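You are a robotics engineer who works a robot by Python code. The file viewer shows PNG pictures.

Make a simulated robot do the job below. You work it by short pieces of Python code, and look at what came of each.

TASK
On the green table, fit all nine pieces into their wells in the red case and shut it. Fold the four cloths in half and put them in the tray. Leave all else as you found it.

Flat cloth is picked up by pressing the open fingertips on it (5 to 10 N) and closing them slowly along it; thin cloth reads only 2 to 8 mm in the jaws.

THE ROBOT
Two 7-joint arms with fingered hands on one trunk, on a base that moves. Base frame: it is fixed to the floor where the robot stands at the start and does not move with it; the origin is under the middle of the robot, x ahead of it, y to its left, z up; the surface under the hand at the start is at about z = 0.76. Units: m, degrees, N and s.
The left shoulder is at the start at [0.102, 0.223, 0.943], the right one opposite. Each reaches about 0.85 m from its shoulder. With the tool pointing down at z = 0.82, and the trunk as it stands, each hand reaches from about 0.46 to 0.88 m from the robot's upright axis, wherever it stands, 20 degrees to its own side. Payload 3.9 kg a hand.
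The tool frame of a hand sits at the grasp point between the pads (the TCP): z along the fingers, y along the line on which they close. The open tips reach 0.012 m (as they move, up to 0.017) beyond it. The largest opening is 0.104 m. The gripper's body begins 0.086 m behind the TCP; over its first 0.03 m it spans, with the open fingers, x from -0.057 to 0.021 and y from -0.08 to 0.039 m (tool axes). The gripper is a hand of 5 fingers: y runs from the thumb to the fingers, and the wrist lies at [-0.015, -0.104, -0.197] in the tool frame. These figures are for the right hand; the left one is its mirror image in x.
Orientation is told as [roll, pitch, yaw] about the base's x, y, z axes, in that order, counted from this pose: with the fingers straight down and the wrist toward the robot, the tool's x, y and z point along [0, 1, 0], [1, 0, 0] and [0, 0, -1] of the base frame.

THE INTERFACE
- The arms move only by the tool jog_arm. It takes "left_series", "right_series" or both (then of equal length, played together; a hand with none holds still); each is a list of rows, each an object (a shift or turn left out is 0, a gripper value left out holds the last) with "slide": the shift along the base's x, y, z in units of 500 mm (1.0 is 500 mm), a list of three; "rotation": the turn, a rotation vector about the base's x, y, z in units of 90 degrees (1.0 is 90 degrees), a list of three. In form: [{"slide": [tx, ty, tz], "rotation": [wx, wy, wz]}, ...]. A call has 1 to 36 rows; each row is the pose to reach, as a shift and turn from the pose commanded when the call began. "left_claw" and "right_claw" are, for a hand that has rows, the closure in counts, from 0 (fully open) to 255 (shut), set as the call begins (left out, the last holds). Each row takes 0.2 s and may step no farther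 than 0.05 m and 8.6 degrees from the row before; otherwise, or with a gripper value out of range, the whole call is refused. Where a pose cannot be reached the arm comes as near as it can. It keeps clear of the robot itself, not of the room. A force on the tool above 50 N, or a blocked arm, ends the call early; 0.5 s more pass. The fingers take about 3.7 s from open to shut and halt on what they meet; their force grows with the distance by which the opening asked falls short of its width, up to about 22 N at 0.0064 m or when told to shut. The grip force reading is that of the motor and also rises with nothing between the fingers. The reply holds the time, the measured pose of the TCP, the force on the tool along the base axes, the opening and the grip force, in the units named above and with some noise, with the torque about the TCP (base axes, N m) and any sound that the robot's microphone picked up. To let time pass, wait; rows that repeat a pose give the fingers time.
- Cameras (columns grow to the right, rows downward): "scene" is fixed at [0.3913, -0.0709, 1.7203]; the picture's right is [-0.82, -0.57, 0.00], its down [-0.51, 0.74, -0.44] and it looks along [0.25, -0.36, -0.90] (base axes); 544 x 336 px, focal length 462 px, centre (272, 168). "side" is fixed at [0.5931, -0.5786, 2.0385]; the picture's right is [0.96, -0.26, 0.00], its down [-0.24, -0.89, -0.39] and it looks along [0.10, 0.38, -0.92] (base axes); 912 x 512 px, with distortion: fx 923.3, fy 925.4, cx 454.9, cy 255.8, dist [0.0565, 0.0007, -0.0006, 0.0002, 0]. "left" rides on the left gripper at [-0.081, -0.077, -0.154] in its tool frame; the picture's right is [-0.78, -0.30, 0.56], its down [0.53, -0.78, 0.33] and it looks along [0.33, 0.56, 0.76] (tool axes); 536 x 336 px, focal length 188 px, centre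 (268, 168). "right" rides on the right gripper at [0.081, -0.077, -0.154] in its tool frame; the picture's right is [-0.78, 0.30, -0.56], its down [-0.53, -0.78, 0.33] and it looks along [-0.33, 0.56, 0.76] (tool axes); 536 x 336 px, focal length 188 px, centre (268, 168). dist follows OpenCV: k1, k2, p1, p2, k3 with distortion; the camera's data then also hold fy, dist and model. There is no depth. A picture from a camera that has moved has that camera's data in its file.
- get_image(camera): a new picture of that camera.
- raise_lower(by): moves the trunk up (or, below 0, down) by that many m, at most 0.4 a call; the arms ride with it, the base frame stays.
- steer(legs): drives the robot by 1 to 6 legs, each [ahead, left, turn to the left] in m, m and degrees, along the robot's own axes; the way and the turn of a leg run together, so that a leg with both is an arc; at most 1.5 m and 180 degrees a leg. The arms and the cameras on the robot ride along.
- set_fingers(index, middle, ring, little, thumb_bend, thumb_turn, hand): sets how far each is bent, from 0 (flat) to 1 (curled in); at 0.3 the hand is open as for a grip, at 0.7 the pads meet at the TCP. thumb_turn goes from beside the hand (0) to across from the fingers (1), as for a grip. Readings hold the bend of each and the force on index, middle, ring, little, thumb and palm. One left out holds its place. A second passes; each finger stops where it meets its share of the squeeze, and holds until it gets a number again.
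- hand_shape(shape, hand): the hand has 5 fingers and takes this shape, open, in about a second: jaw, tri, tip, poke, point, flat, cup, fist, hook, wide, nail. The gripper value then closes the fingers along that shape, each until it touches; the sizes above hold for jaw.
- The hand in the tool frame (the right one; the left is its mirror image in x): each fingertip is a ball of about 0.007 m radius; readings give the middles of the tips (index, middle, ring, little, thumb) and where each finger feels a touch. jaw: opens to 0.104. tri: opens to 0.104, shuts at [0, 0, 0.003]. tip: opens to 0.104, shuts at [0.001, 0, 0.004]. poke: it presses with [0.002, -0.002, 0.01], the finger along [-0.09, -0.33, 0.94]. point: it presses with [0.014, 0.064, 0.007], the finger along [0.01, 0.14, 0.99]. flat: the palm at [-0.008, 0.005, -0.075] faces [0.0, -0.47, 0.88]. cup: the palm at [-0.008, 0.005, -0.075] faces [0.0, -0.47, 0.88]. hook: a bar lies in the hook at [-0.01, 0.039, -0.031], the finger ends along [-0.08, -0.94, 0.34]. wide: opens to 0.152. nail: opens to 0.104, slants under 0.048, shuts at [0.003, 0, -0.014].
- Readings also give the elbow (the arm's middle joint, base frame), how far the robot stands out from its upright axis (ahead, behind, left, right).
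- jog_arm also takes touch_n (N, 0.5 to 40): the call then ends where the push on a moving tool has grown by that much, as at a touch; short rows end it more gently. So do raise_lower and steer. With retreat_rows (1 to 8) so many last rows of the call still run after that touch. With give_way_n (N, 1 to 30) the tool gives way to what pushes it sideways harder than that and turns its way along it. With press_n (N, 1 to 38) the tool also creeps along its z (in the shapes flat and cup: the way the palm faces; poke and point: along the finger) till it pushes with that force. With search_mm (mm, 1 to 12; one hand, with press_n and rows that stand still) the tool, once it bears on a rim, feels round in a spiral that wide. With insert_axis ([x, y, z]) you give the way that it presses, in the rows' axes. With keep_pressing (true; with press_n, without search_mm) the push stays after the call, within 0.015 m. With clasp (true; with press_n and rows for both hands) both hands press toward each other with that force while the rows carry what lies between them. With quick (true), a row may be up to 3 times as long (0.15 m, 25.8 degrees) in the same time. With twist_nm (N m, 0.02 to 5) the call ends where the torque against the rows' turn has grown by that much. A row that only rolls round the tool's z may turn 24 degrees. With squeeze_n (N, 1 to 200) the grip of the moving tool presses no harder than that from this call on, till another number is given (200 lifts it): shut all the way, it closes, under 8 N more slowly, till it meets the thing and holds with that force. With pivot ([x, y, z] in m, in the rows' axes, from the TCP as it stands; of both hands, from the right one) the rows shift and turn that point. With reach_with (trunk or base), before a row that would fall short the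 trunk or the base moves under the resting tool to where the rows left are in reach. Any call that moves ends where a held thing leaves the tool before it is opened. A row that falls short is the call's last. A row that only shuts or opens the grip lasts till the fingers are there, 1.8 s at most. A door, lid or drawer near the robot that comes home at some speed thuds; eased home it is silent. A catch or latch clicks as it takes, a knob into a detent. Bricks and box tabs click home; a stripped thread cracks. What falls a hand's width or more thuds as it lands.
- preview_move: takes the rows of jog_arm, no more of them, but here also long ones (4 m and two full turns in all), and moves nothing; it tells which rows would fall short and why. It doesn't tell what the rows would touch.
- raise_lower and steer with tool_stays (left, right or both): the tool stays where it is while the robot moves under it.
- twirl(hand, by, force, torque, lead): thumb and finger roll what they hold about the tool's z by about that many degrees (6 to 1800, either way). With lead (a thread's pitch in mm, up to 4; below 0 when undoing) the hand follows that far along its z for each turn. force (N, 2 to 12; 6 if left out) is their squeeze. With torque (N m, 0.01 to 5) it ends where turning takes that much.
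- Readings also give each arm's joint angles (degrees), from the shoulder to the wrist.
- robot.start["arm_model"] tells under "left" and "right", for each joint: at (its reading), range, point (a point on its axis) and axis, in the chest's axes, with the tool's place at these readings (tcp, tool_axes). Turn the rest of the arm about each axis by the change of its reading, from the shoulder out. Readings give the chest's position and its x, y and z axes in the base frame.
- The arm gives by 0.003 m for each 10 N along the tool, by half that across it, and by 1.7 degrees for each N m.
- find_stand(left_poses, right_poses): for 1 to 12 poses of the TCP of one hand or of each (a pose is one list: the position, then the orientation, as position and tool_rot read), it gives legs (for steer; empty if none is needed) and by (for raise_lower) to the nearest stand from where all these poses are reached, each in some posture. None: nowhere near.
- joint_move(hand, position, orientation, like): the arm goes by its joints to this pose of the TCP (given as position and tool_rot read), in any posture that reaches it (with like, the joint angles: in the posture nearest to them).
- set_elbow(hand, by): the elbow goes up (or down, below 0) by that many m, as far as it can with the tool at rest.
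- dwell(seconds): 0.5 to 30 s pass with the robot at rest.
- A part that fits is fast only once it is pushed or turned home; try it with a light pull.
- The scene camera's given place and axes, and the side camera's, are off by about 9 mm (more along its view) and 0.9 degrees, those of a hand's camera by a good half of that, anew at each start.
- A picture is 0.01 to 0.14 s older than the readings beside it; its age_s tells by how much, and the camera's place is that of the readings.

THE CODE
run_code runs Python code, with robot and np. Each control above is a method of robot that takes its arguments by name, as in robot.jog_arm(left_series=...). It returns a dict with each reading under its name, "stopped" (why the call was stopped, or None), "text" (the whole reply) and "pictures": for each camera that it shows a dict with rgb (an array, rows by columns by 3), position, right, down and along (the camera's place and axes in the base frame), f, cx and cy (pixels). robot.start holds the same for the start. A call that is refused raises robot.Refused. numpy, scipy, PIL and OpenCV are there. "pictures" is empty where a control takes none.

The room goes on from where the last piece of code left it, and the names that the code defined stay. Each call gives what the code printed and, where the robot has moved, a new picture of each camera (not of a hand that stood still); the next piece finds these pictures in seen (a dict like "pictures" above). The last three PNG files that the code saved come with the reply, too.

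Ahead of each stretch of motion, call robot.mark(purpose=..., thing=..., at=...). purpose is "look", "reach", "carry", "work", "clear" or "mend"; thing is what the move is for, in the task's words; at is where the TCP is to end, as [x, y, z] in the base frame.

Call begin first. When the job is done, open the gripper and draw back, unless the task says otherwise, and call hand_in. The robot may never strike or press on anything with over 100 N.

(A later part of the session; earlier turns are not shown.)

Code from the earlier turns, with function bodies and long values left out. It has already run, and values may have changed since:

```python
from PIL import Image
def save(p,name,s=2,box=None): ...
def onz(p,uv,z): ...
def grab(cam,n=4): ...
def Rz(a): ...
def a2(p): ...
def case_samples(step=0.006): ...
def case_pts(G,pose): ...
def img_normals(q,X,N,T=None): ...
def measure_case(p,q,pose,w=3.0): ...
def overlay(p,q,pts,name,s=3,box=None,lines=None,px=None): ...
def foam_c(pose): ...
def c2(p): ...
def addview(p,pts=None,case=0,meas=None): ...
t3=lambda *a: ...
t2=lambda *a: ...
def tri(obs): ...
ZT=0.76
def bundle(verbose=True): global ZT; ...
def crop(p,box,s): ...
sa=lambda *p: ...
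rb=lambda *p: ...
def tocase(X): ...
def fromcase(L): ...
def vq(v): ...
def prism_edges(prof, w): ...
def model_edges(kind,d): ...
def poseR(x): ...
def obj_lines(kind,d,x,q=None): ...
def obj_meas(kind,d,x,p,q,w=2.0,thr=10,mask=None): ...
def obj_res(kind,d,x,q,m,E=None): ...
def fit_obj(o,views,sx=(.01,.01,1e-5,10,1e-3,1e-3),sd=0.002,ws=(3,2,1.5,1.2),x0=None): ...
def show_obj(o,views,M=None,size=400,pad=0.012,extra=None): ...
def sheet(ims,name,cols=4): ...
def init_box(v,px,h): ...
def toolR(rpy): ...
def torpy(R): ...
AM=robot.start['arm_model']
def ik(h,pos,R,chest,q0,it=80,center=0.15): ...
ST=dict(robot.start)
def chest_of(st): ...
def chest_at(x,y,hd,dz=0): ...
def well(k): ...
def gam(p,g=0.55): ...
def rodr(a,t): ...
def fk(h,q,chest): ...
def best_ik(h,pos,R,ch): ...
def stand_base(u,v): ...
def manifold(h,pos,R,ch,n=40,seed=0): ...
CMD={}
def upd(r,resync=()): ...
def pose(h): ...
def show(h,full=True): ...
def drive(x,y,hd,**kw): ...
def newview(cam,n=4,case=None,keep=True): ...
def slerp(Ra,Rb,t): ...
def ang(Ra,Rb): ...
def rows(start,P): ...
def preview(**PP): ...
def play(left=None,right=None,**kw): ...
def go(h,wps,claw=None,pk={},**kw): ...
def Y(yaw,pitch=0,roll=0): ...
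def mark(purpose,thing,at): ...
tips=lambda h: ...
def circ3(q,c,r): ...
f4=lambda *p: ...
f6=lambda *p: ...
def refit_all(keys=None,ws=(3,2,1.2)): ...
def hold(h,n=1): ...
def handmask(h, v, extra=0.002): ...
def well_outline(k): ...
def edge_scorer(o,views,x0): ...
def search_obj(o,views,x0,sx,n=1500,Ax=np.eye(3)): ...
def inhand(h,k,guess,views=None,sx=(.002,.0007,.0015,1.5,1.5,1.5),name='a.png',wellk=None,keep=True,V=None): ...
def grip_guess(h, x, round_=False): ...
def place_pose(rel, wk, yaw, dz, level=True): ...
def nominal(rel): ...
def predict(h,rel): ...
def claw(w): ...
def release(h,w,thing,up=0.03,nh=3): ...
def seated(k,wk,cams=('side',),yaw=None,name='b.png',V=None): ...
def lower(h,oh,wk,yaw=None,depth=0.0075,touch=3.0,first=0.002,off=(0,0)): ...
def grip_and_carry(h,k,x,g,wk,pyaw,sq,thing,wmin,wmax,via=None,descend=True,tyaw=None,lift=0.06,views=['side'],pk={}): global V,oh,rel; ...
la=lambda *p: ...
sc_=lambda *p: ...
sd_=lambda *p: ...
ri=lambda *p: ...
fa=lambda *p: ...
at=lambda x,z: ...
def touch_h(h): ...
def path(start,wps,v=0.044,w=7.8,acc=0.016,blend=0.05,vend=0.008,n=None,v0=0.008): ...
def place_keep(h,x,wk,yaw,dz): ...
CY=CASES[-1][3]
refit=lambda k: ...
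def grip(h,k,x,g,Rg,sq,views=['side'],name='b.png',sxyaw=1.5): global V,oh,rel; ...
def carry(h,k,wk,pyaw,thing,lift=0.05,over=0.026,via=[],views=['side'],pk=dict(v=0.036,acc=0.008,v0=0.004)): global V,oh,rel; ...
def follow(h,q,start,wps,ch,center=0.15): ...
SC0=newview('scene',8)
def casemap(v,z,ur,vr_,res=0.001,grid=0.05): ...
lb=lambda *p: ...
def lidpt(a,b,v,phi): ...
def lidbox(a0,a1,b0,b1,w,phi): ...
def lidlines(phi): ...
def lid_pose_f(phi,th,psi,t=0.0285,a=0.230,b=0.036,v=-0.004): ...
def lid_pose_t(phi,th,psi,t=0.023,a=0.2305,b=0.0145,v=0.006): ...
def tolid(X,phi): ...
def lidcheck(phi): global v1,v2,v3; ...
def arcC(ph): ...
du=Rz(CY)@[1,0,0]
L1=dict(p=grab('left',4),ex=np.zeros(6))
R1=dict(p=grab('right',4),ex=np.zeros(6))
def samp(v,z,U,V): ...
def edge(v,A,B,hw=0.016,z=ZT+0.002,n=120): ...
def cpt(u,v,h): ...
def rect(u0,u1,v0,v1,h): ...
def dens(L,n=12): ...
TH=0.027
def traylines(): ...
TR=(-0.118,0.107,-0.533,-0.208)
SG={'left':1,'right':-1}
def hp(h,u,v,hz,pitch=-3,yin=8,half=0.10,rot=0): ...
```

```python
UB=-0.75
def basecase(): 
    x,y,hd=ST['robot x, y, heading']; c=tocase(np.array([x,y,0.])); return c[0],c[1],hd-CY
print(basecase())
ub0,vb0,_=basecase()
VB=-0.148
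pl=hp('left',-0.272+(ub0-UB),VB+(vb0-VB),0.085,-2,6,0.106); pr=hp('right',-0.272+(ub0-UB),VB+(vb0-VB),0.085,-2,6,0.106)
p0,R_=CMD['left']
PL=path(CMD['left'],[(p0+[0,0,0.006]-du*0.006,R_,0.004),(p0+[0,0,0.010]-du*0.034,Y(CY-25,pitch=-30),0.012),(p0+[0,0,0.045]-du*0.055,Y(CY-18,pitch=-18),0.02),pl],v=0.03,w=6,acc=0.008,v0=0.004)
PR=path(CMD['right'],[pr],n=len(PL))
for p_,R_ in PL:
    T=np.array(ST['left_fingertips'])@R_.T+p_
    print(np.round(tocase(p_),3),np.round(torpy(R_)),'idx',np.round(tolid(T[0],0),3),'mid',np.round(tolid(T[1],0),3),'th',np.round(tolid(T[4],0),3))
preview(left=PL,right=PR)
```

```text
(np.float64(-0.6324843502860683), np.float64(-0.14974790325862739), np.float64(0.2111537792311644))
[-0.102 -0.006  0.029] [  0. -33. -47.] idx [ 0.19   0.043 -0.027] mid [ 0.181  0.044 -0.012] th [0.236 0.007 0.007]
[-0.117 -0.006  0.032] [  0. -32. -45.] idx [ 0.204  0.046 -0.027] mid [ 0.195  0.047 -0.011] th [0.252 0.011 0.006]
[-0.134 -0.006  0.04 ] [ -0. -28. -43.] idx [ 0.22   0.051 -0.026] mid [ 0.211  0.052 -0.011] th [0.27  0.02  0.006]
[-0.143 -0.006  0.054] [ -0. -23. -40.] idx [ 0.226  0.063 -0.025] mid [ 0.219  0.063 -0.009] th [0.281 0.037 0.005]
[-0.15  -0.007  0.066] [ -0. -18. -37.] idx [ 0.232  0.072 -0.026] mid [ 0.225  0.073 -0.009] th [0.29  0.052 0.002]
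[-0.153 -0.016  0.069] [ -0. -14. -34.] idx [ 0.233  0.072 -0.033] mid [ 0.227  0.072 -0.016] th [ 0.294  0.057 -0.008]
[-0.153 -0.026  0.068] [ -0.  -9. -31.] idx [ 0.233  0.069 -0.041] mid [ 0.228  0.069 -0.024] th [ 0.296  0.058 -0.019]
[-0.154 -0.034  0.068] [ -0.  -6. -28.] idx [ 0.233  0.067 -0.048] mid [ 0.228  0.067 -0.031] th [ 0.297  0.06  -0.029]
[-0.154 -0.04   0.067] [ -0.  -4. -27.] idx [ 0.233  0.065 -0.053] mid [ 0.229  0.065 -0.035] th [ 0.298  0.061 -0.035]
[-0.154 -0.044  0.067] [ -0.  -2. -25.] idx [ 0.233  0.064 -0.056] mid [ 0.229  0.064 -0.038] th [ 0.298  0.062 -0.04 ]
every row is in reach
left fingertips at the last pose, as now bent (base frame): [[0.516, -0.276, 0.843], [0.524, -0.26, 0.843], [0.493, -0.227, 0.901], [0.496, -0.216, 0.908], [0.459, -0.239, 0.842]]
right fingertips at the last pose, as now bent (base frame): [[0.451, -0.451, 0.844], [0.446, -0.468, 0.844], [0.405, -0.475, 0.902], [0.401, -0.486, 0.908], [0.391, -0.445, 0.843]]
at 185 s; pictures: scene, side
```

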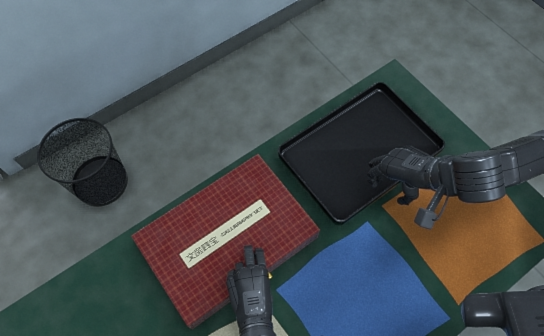

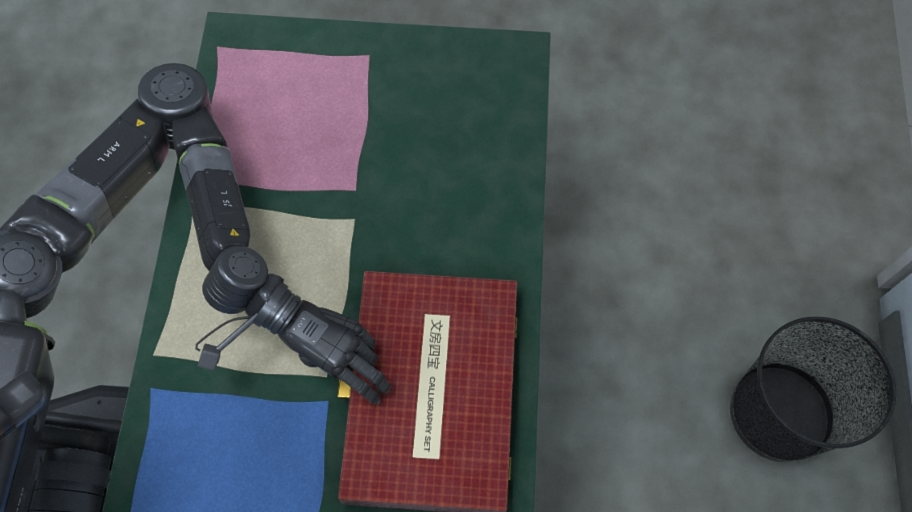

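```python
mark('clear','red case lid',pl[0])
r=play(left=PL,right=PR,left_claw=claw(0.052),right_claw=claw(0.052)); show('left'); show('right')
if not r['stopped']:
    tl=hp('left',-0.272,VB,0.085,-2,6,0.106)
    mark('reach','blue cloth',tl[0])
    xy=stand_base(UB,VB); r=drive(xy[0],xy[1],CY); print(r['stopped'],basecase())
    for h in SG: print(h,np.round(tocase(pose(h)[0]),4),np.round(torpy(pose(h)[1]),1),np.round(tocase(np.array(ST[h+'_elbow'])),3))
```

```text
TEXT: ["left joints allow a turn about the tool's z of: [230.0, -130.0]", "right joints allow a turn about the tool's z of: [300.0, -50.0]"]
left t=187.9 stop=None pos=[0.4901, -0.2528, 0.8463] rot=[-0.3, -1.7, -25.5] F=[0.3, 0.2, -0.1] T=[-0.03, 0.04, -0.04] w=0.0522 gf=0.2
   q=[106.8, 40.2, -66.0, 131.1, 64.4, -101.7, 76.3] ff=[0.0, 0.0, 0.1, 0.0, 0.0, 0.0]
   tips=[[-0.0089, 0.0328, 0.0036], [0.0087, 0.0326, 0.0035], [0.0255, -0.0072, -0.0551], [0.0355, -0.008, -0.062], [0.0001, -0.0341, 0.0031]]
right t=187.9 stop=None pos=[0.42, -0.4528, 0.8473] rot=[-0.1, -2.1, -13.1] F=[0.1, 0.1, 0.3] T=[-0.01, 0.03, -0.01] w=0.0503 gf=0.3
   q=[111.8, 41.4, -71.4, 131.2, -114.0, 98.2, -102.1] ff=[0.1, 0.1, 0.0, 0.0, 0.1, 0.0]
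   tips=[[0.0088, 0.0325, 0.0044], [-0.0097, 0.0328, 0.0044], [-0.0247, -0.0068, -0.0547], [-0.0368, -0.0079, -0.0611], [0.0003, -0.0339, 0.0028]]
None (np.float64(-0.7484714631438788), np.float64(-0.14684107493388565), np.float64(0.011153779231165117))
left [-0.2712 -0.0429  0.067 ] [ -0.3  -1.8 -25.6] [-0.384  0.272  0.162]
right [-0.2717 -0.2544  0.0675] [ -0.1  -2.1 -13.3] [-0.392 -0.573  0.183]
at 189 s; pictures: scene, right, left, side
```

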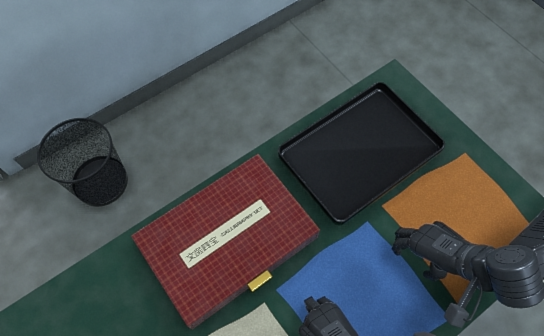

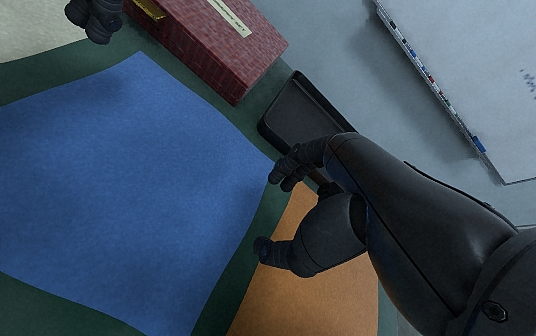

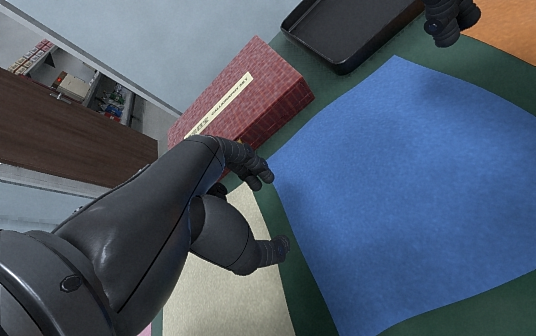

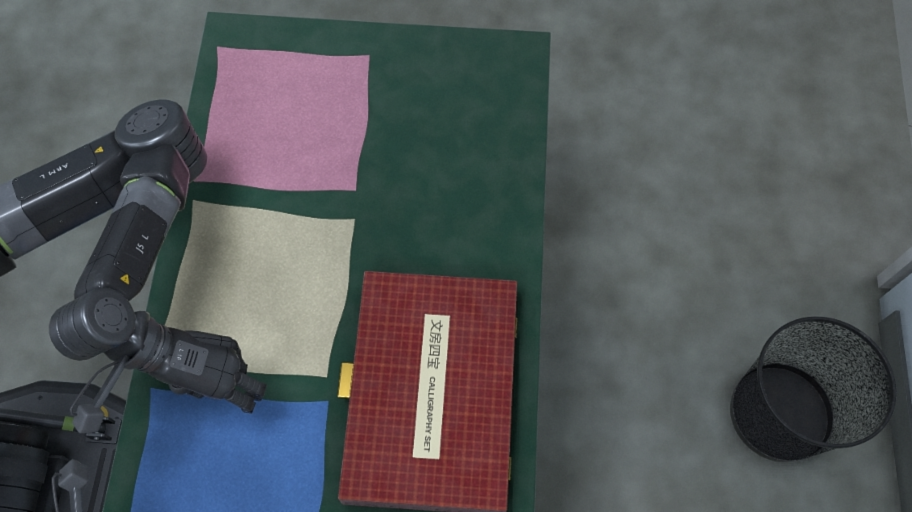

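```python
def hv(cam,n=2): return dict(p=grab(cam,n),ex=np.zeros(6)) if cam in SG else newview(cam,n,keep=False)
Lv,Rv=hv('left'),hv('right')
def two(a,b,name):
    im=Image.new('RGB',(a.width+b.width,max(a.height,b.height))); im.paste(a,(0,0)); im.paste(b,(a.width,0)); im.save(name)
two(casemap(Lv,ZT+0.002,(-0.44,-0.08),(-0.33,0.04),0.0006),casemap(Rv,ZT+0.002,(-0.44,-0.08),(-0.33,0.04),0.0006),'a.png')
```

```text
at 189 s; pictures: a.png
```

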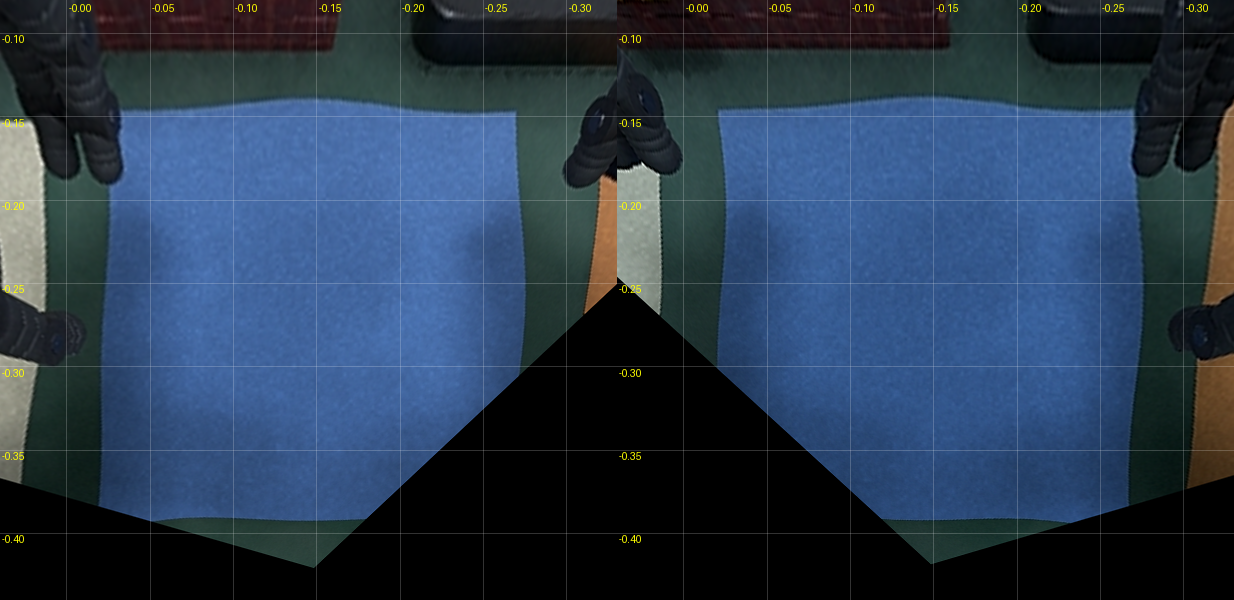

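```python
tg={h:hp(h,-0.271,VB,0.0165,-2,6,0.106) for h in SG}
mark('reach','blue cloth',tg['left'][0]-[0,0,0.005])
r=play(left=path(CMD['left'],[tg['left']],n=6),right=path(CMD['right'],[tg['right']],n=6))
def brief():
    for h in SG: print(h,'uvh',np.round(tocase(pose(h)[0])+[0,0,0.018],4),np.round(torpy(pose(h)[1])-[0,0,CY],1),'F',ST[h+'_force'],'w',ST[h+'_grip_width'],'gf',ST[h+'_grip_force'],'ff',ST[h+'_finger forces'],'el',np.round(tocase(np.array(ST[h+'_elbow']))[[0,2]]+[0,0.018],2))
brief()
r=play(left=hold('left',5),right=hold('right',5),press_n=7); brief(); print(ST['clock'])
for h in SG: print(np.round(tocase(tips(h))+[0,0,0.018],4).tolist())
```

```text
TEXT: ["left joints allow a turn about the tool's z of: [240.0, -90.0]", "right joints allow a turn about the tool's z of: [300.0, -50.0]"]
left uvh [-0.2709 -0.0417  0.0162] [ 0.1 -1.9 -6.3] F [0.3, 0.4, -0.1] w 0.0522 gf 0.1 ff [0.0, 0.1, 0.0, 0.0, 0.0, 0.0] el [-0.39  0.14]
right uvh [-0.2717 -0.2539  0.0166] [-0.1 -2.1  6. ] F [0.2, 0.0, 0.4] w 0.0503 gf 0.0 ff [0.1, 0.0, 0.1, 0.0, 0.1, 0.1] el [-0.4   0.16]
TEXT: ["left joints allow a turn about the tool's z of: [240.0, -90.0]", "right joints allow a turn about the tool's z of: [300.0, -50.0]"]
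left uvh [-0.2708 -0.0423  0.0113] [ 0.  -1.5 -6.3] F [0.2, 0.1, 10.1] w 0.0525 gf 0.0 ff [0.0, 0.0, 0.1, 0.0, 0.5, 0.0] el [-0.39  0.14]
right uvh [-0.2707 -0.2536  0.0115] [ 0.  -1.8  6. ] F [0.1, 0.3, 9.2] w 0.0514 gf 0.1 ff [0.0, 0.0, 0.0, 0.0, 0.1, 0.0] el [-0.4   0.16]
192.6
[[-0.2391, -0.0547, 0.0085], [-0.2373, -0.0372, 0.0086], [-0.2766, -0.016, 0.0662], [-0.2764, -0.0059, 0.0731], [-0.3046, -0.0385, 0.0073]]
[[-0.2391, -0.2415, 0.0081], [-0.2369, -0.2598, 0.0081], [-0.2766, -0.2791, 0.0659], [-0.2766, -0.2913, 0.0723], [-0.3043, -0.2569, 0.0076]]
at 193 s; pictures: scene, right, left, side
```

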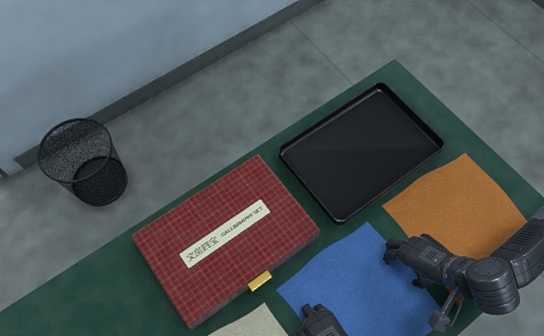

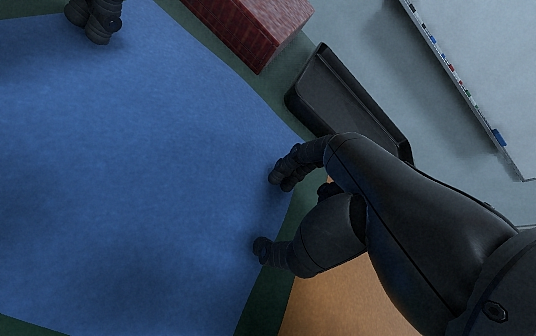

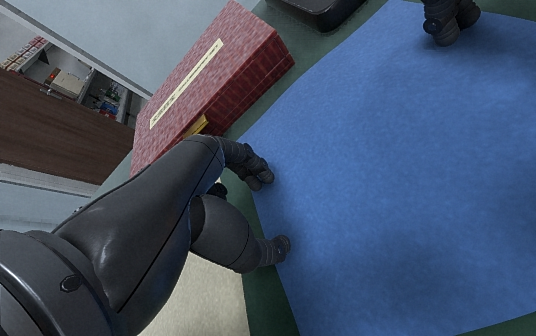

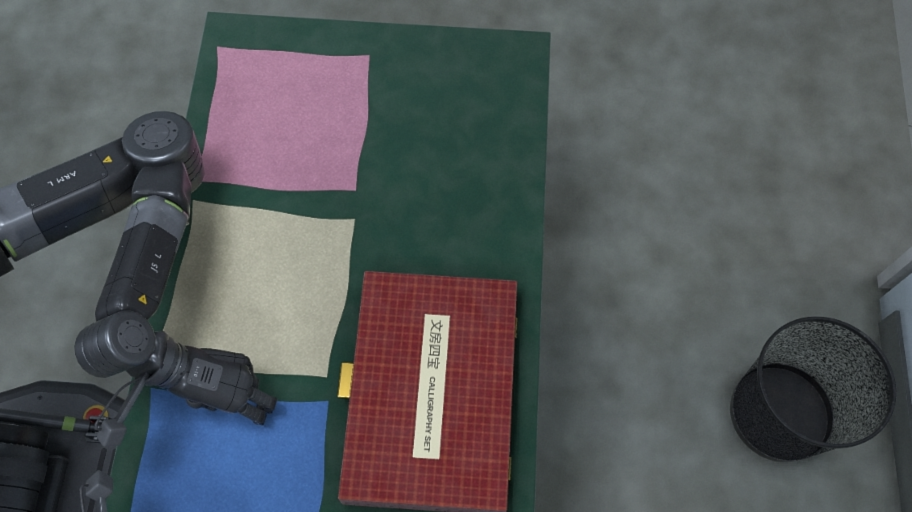

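```python
for h in SG: print(h,np.round(Rz(CY).T@ST[h+'_torque'],3),ST[h+'_touch'] )
mark('work','blue cloth',pose('left')[0])
r=play(left=hold('left',11),right=hold('right',11),left_claw=255,right_claw=255,press_n=7,squeeze_n=200); brief(); print(ST['clock'])
for h in SG: print(np.round(tocase(tips(h))+[0,0,0.018],4).tolist())
Lv,Rv=hv('left'),hv('right'); save(Lv['p'],'a.png',2.5); save(Rv['p'],'b.png',2.5)
```

```text
left [ 0.013  0.386 -0.03 ] [None, None, None, None, [-0.0025, -0.0388, 0.0116]]
right [-0.021  0.363 -0.01 ] [[0.0087, 0.0257, 0.0036], [-0.0077, 0.0242, 0.0043], None, None, [-0.0005, -0.0279, 0.0035]]
TEXT: ["left joints allow a turn about the tool's z of: [240.0, -90.0]", "right joints allow a turn about the tool's z of: [300.0, -50.0]"]
left uvh [-0.271  -0.0418  0.0089] [-0.  -1.9 -5.9] F [-2.0, 1.2, 6.3] w 0.0 gf 22.5 ff [0.0, 0.1, 0.1, 0.0, 0.1, 0.0] el [-0.39  0.13]
right uvh [-0.2706 -0.2531  0.0118] [-0.  -2.2  6.1] F [0.1, 2.0, 7.3] w 0.0 gf 22.0 ff [0.0, 0.1, 0.0, 0.1, 0.0, 0.1] el [-0.4   0.16]
198.2
[[-0.2749, -0.048, 0.0068], [-0.2763, -0.0304, 0.0087], [-0.2752, -0.0165, 0.0751], [-0.2747, -0.0041, 0.0781], [-0.2813, -0.0407, 0.0075]]
[[-0.2764, -0.2468, 0.0106], [-0.2716, -0.2616, 0.0081], [-0.2746, -0.2789, 0.077], [-0.2759, -0.2908, 0.0827], [-0.282, -0.2542, 0.009]]
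at 198 s; pictures: scene, right, left, side, a.png, b.png
```

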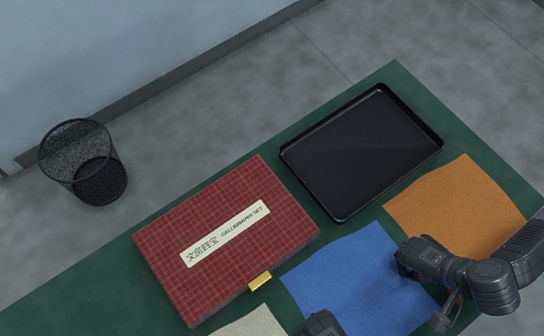

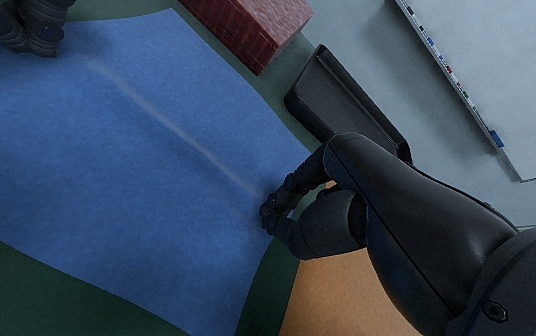

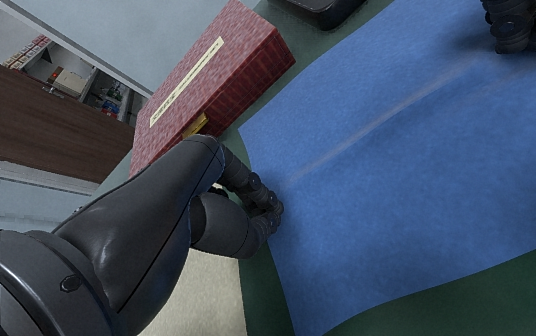

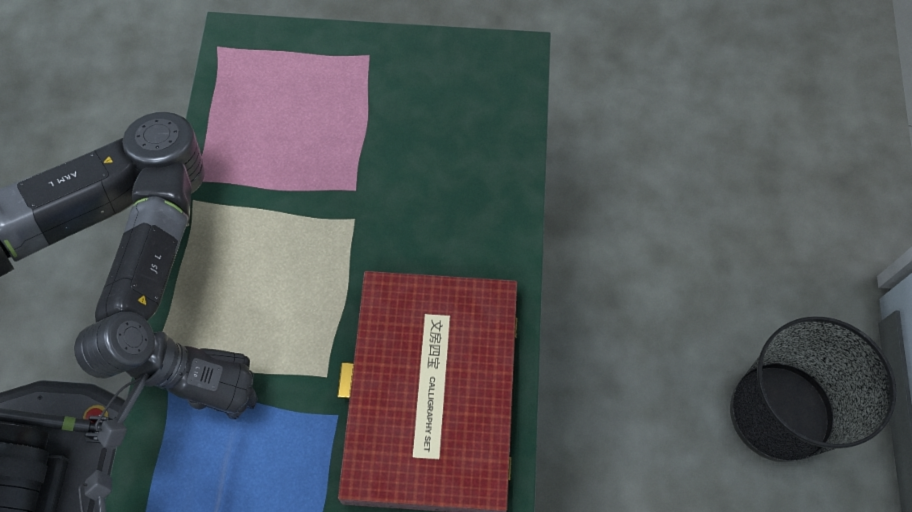

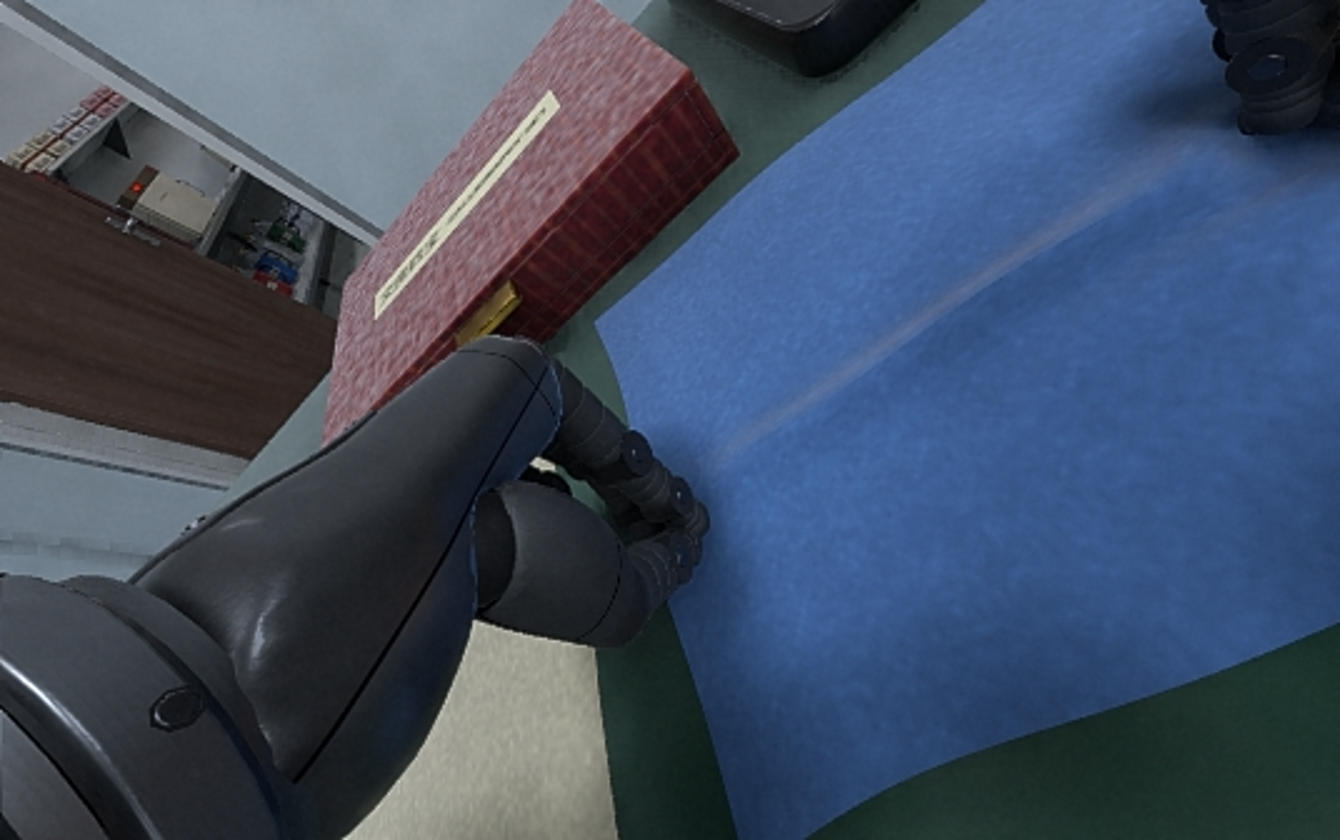

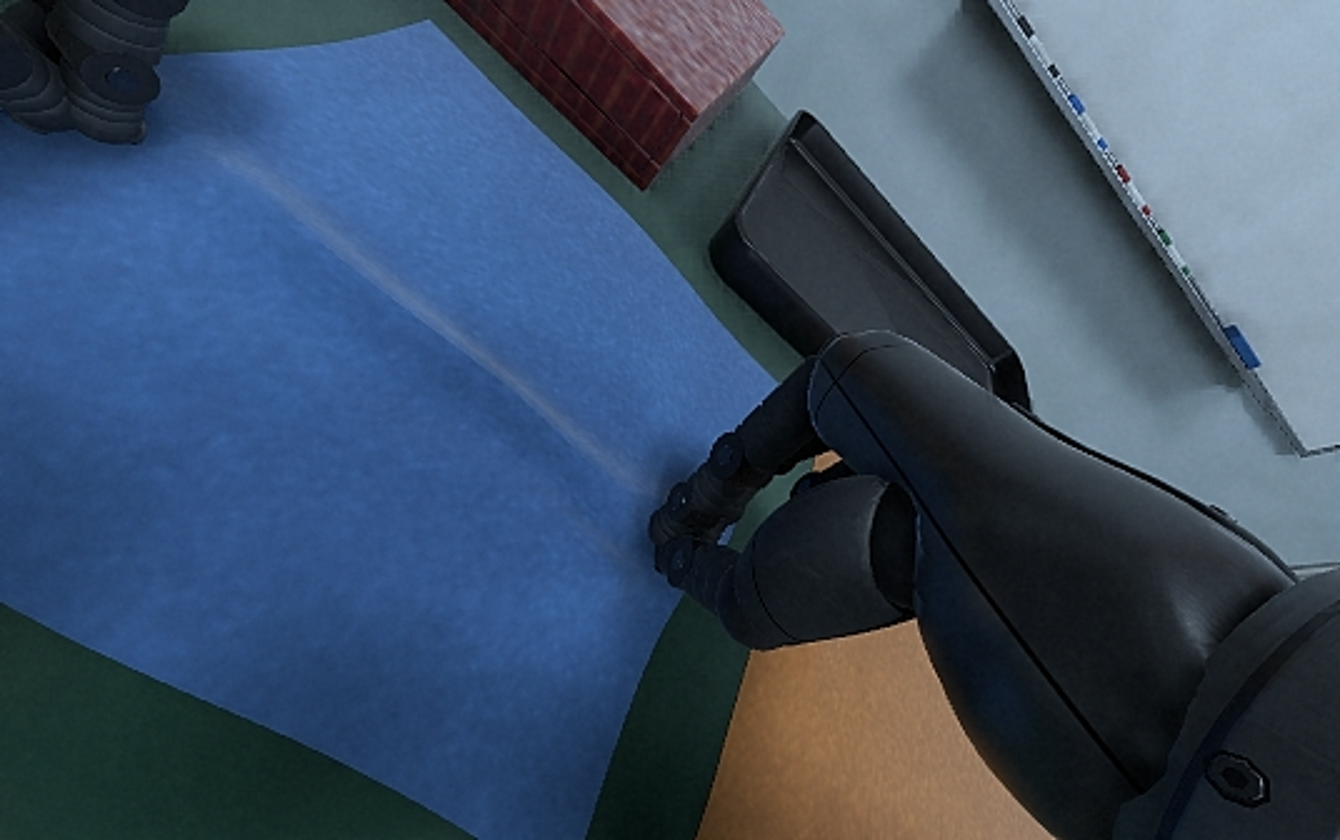

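```python
Sd,Sc=hv('side',3),hv('scene',3)
ur,vr2=(-0.44,-0.08),(-0.33,0.04)
two(casemap(Lv,ZT+0.002,ur,vr2,0.0006),casemap(Rv,ZT+0.002,ur,vr2,0.0006),'a.png')
two(casemap(Sd,ZT+0.002,ur,vr2,0.0006),casemap(Sc,ZT+0.002,ur,vr2,0.0006),'b.png')
a=Image.fromarray(gam(Lv['p'],0.5)['rgb']).crop((220,150,330,260)).resize((660,660),Image.BICUBIC); b=Image.fromarray(gam(Rv['p'],0.5)['rgb']).crop((215,150,325,260)).resize((660,660),Image.BICUBIC)
two(a,b,'c.png')
print(r['text'])
```

```text
clock: 198.2
left_position: [0.3811, -0.2124, 0.7706]
left_tool_rot: [0.0, -1.9, -25.2]
left_force: [-2.0, 1.2, 6.3]
left_mean force: [-1.92, 1.27, 7.16]
left_torque: [-0.02, 0.13, -0.05]
left_grip_width: 0.0
left_grip_force: 22.5
left_shape: tri
left_bend: [0.72, 0.74, 1.0, 1.0, 0.65, 1.0]
left_finger forces: [0.0, 0.1, 0.1, 0.0, 0.1, 0.0]
left_fingertips: [[-0.0065, -0.0033, 0.002], [0.0108, -0.0064, 0.0], [0.0248, -0.0046, -0.0664], [0.0372, -0.0052, -0.0694], [0.0001, -0.0104, 0.001]]
left_joint angles: [96.9, 41.9, -72.6, 134.1, 51.0, -97.0, 78.2]
left_elbow: [0.371, 0.132, 0.896]
right_position: [0.3116, -0.4119, 0.7735]
right_tool_rot: [0.0, -2.2, -13.2]
right_force: [0.1, 2.0, 7.3]
right_mean force: [0.37, 1.97, 7.18]
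right_torque: [0.0, 0.06, 0.0]
right_grip_width: 0.0
right_grip_force: 22.0
right_shape: tri
right_bend: [0.72, 0.72, 1.0, 1.0, 0.65, 1.0]
right_finger forces: [0.0, 0.1, 0.0, 0.1, 0.0, 0.1]
right_fingertips: [[0.0069, -0.0051, 0.001], [-0.0083, -0.002, 0.0036], [-0.0252, -0.0042, -0.0654], [-0.0369, -0.0065, -0.0712], [0.0001, -0.0115, 0.0023]]
right_joint angles: [102.8, 42.7, -78.5, 134.0, -127.2, 93.2, -99.4]
right_elbow: [0.085, -0.678, 0.921]
left joints allow a turn about the tool's z of: [240.0, -90.0]
right joints allow a turn about the tool's z of: [300.0, -50.0]
trunk travel left (down, up): [-0.086, 0.306]
robot x, y, heading: [-0.1044, -0.1535, -19.3]
stands out: [0.52, 0.45, 0.5, 0.5]
chest position: [-0.0453, -0.1747, 0.9573]
chest axes: [[0.8918, -0.3162, -0.3236], [0.3341, 0.9425, -0.0002], [0.305, -0.1079, 0.9462]]
at 198 s; pictures: a.png, b.png, c.png
```

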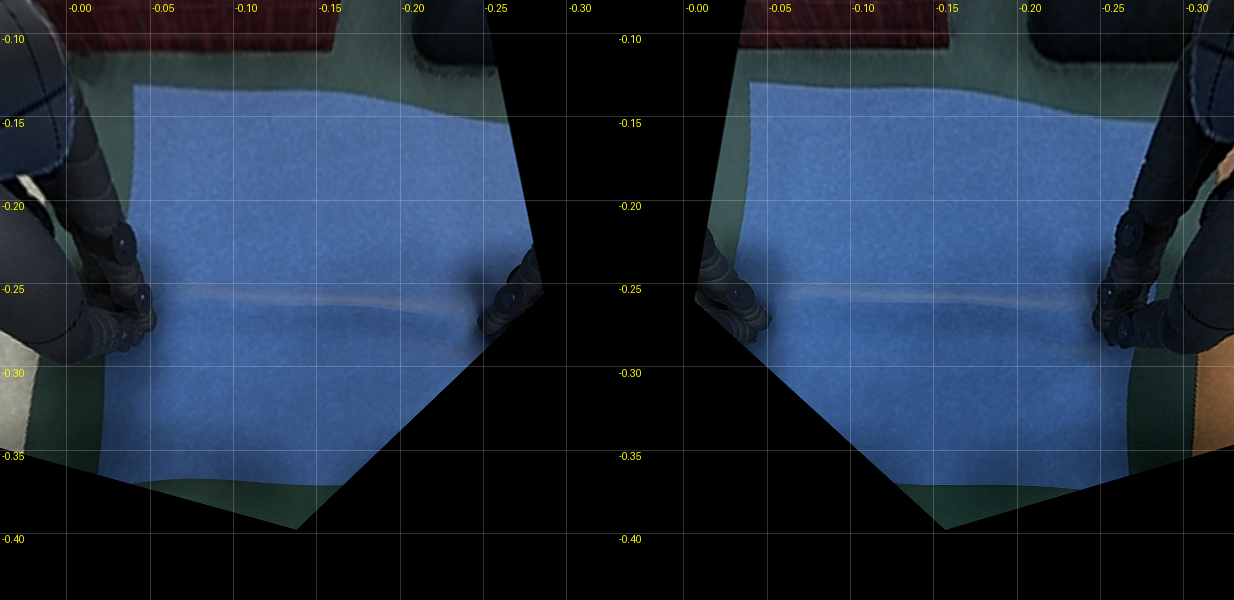

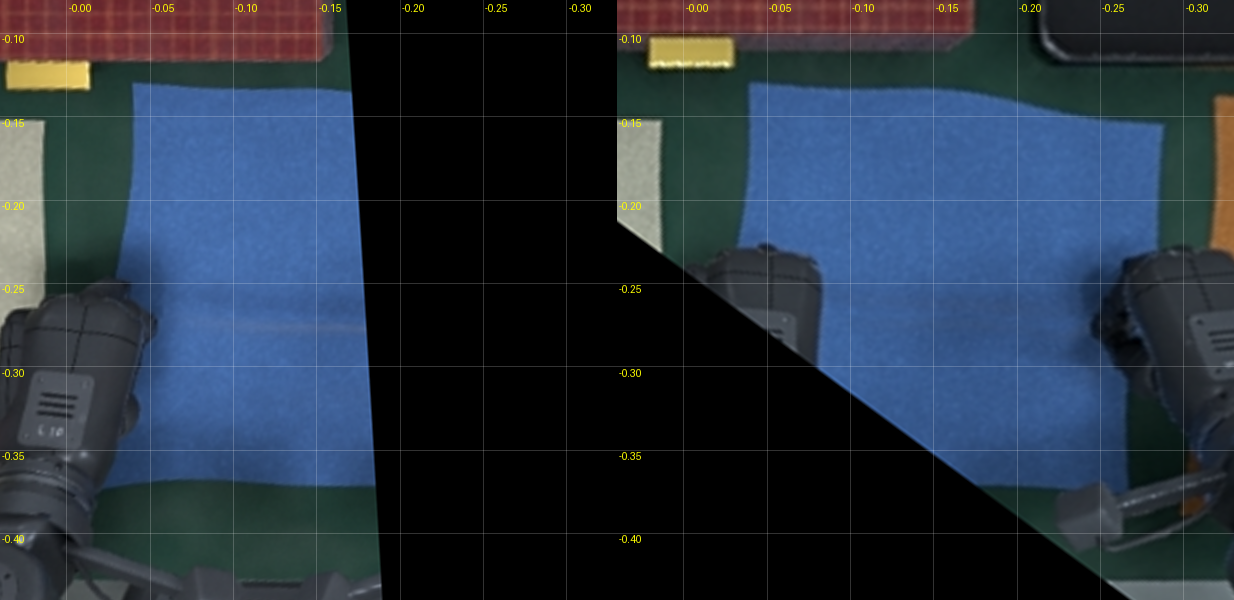

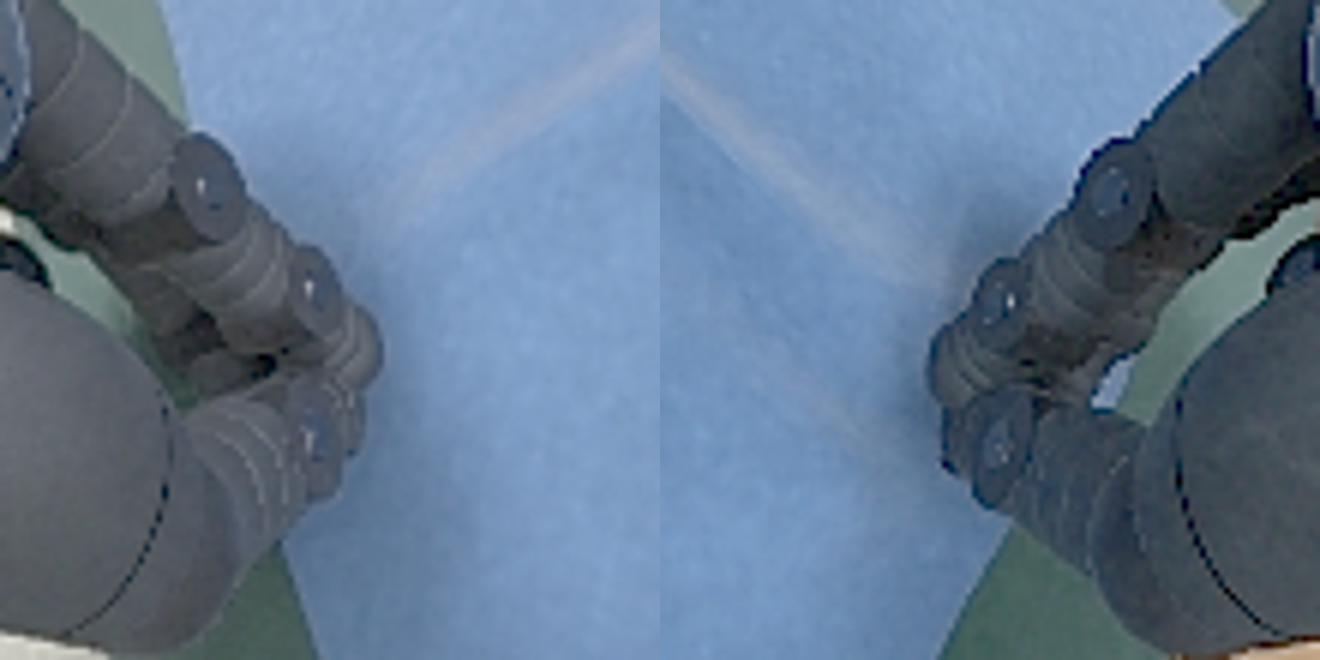

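```python
tg={'left':(cpt(-0.255,-0.047,0.036),Y(CY-6,pitch=0)),'right':(cpt(-0.263,-0.253,0.036),Y(CY+6,pitch=0))}
mark('mend','blue cloth',tg['left'][0])
PP={h:path(CMD[h],[(CMD[h][0]+[0,0,0.018],CMD[h][1],0.008),tg[h]],n=11,v0=0.02,vend=0.001) for h in SG}
PP={h:[(CMD[h][0]+[0,0,0.008],CMD[h][1]),(CMD[h][0]+[0,0,0.016],CMD[h][1])]+path((CMD[h][0]+[0,0,0.016],CMD[h][1]),[tg[h]],n=9) for h in SG}
r=play(**PP,left_claw=claw(0.07),right_claw=claw(0.07)); brief(); print(ST['clock'])
def look(ur=(-0.44,-0.08),vr2=(-0.33,0.04),z=0.002,res=0.0006):
    global Lv,Rv,Sd,Sc
    Lv,Rv,Sd,Sc=hv('left'),hv('right'),hv('side'),hv('scene')
    two(casemap(Lv,ZT+z,ur,vr2,res),casemap(Rv,ZT+z,ur,vr2,res),'a.png')
    two(casemap(Sd,ZT+z,ur,vr2,res),casemap(Sc,ZT+z,ur,vr2,res),'b.png')
look()
for h in SG: print(ST[h+'_fingertips'])
```

```text
TEXT: ["left joints allow a turn about the tool's z of: [230.0, -130.0]", "right joints allow a turn about the tool's z of: [300.0, -50.0]"]
left uvh [-0.2547 -0.0469  0.0328] [ 0.2  0.  -6.2] F [0.2, 0.3, -0.1] w 0.0718 gf 0.0 ff [0.0, 0.2, 0.1, 0.1, 0.0, 0.0] el [-0.38  0.15]
right uvh [-0.2632 -0.2535  0.0328] [-0.   0.2  5.9] F [0.2, 0.2, 0.4] w 0.071 gf 0.0 ff [0.0, 0.1, 0.1, 0.0, 0.0, 0.0] el [-0.39  0.17]
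200.9
[[-0.0077, 0.0415, 0.0045], [0.009, 0.0434, 0.0036], [0.0248, -0.0066, -0.0559], [0.0357, -0.0085, -0.0625], [0.0002, -0.0426, 0.0029]]
[[0.0092, 0.0422, 0.0039], [-0.0092, 0.0421, 0.0042], [-0.0242, -0.0072, -0.0558], [-0.0352, -0.0076, -0.0617], [-0.0002, -0.0431, 0.0027]]
at 201 s; pictures: scene, right, left, side, a.png, b.png
```

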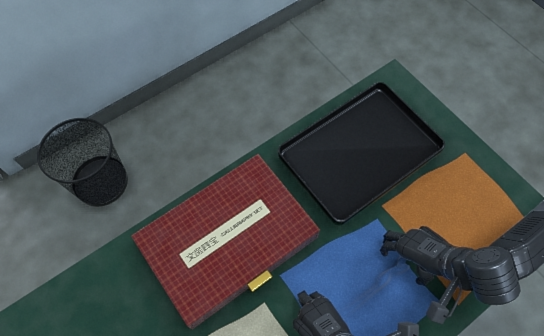

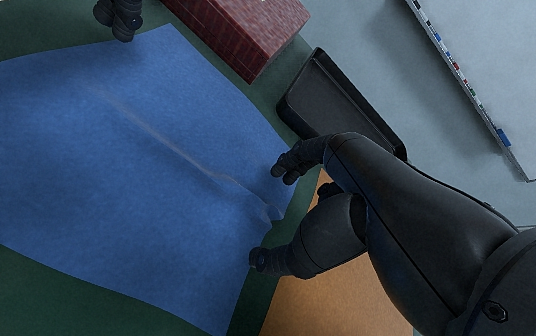

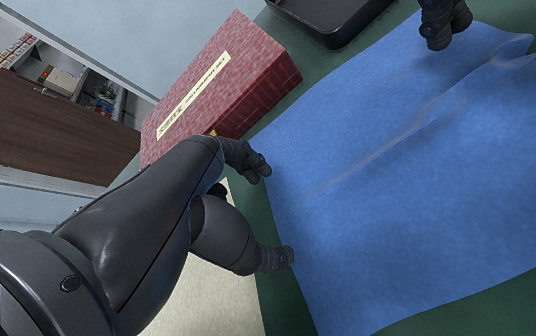

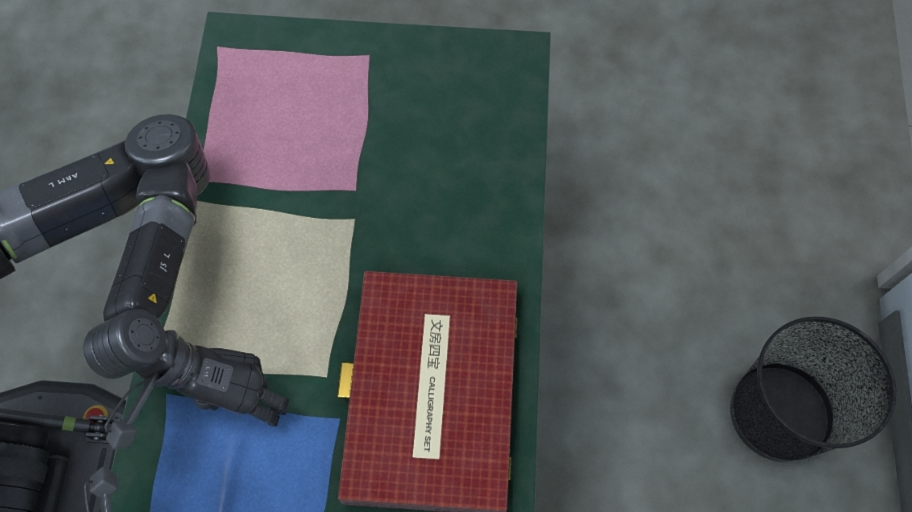

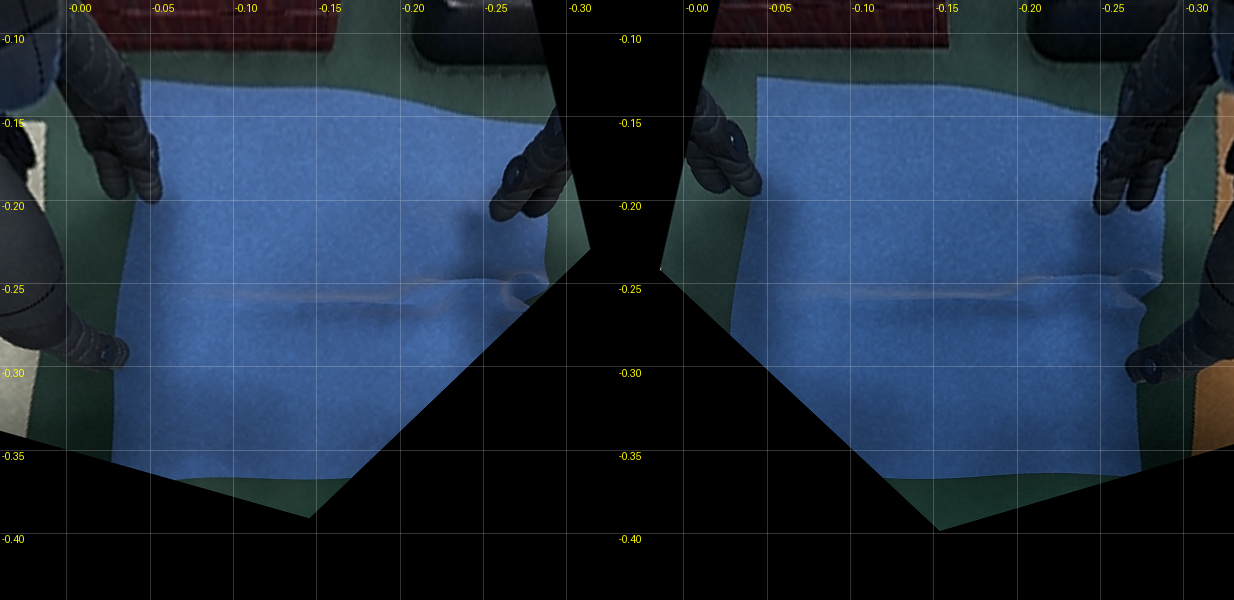

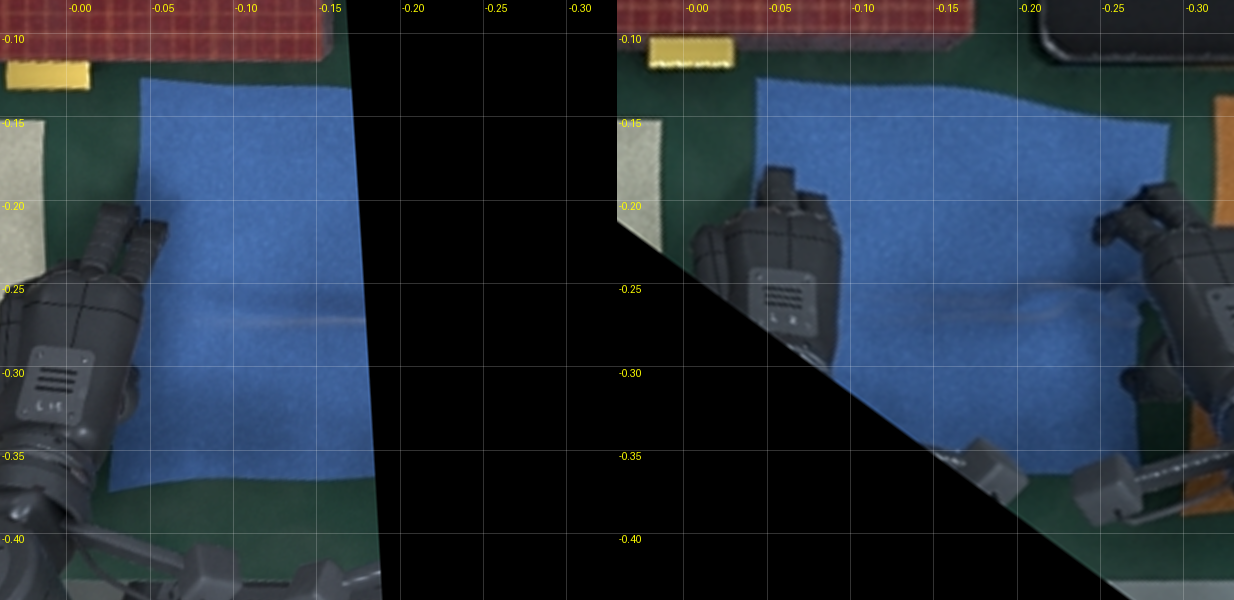

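```python
tg={'left':(cpt(-0.250,-0.059,0.0165),Y(CY-10,pitch=0.2)),'right':(cpt(-0.261,-0.253,0.0165),Y(CY+4,pitch=0.2))}
T0={h:np.array(ST[h+'_torque']) for h in SG}; F0={h:np.array(ST[h+'_force']) for h in SG}
mark('mend','blue cloth',tg['left'][0]-[0,0,0.005])
PP={h:path(CMD[h],[(tg[h][0]+[0,0,0.012],tg[h][1],0.006),tg[h]],n=5) for h in SG}
preview(**PP)
r=play(**PP,right_claw=claw(0.048)); 
r=play(left=hold('left',3),right=hold('right',3),press_n=7); brief(); print(ST['clock'])
def bal():
    for h in SG:
        R=pose(h)[1]; F=R.T@(np.array(ST[h+'_force'])-F0[h]); T=R.T@(np.array(ST[h+'_torque'])-T0[h])
        print(h,'F',np.round(F,1),'cop x,y',np.round([-T[1]/F[2],T[0]/F[2]],4),'tip h',np.round((tips(h)[[0,1,4],2]-ZT)*1e3,1))
bal()
```

```text
every row is in reach
left fingertips at the last pose, as now bent (base frame): [[0.428, -0.264, 0.771], [0.436, -0.249, 0.771], [0.402, -0.211, 0.831], [0.406, -0.201, 0.837], [0.358, -0.215, 0.772]]
right fingertips at the last pose, as now bent (base frame): [[0.363, -0.418, 0.771], [0.359, -0.436, 0.771], [0.307, -0.438, 0.831], [0.304, -0.449, 0.836], [0.279, -0.404, 0.772]]
TEXT: ["left joints allow a turn about the tool's z of: [230.0, -130.0]", "right joints allow a turn about the tool's z of: [300.0, -50.0]"]
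TEXT: ["left joints allow a turn about the tool's z of: [230.0, -130.0]", "right joints allow a turn about the tool's z of: [300.0, -50.0]"]
left uvh [-0.2494 -0.0594  0.0103] [  0.2  -0.2 -10. ] F [0.3, -0.4, 9.0] w 0.0714 gf 0.1 ff [0.0, 0.0, 0.1, 0.1, 0.1, 0.0] el [-0.39  0.13]
right uvh [-0.2612 -0.2537  0.0106] [0.1 0.1 4. ] F [0.3, 0.8, 8.0] w 0.0485 gf 0.1 ff [0.0, 0.1, 0.0, 0.1, 0.0, 0.0] el [-0.39  0.16]
203.2
left F [-0.5  0.5 -9.1] cop x,y [-0.0017 -0.0142] tip h [5.9 6.6 7.3]
right F [ 0.6 -0.1 -7.6] cop x,y [ 0.0032 -0.0132] tip h [6.7 6.2 8. ]
at 203 s; pictures: scene, right, left, side
```

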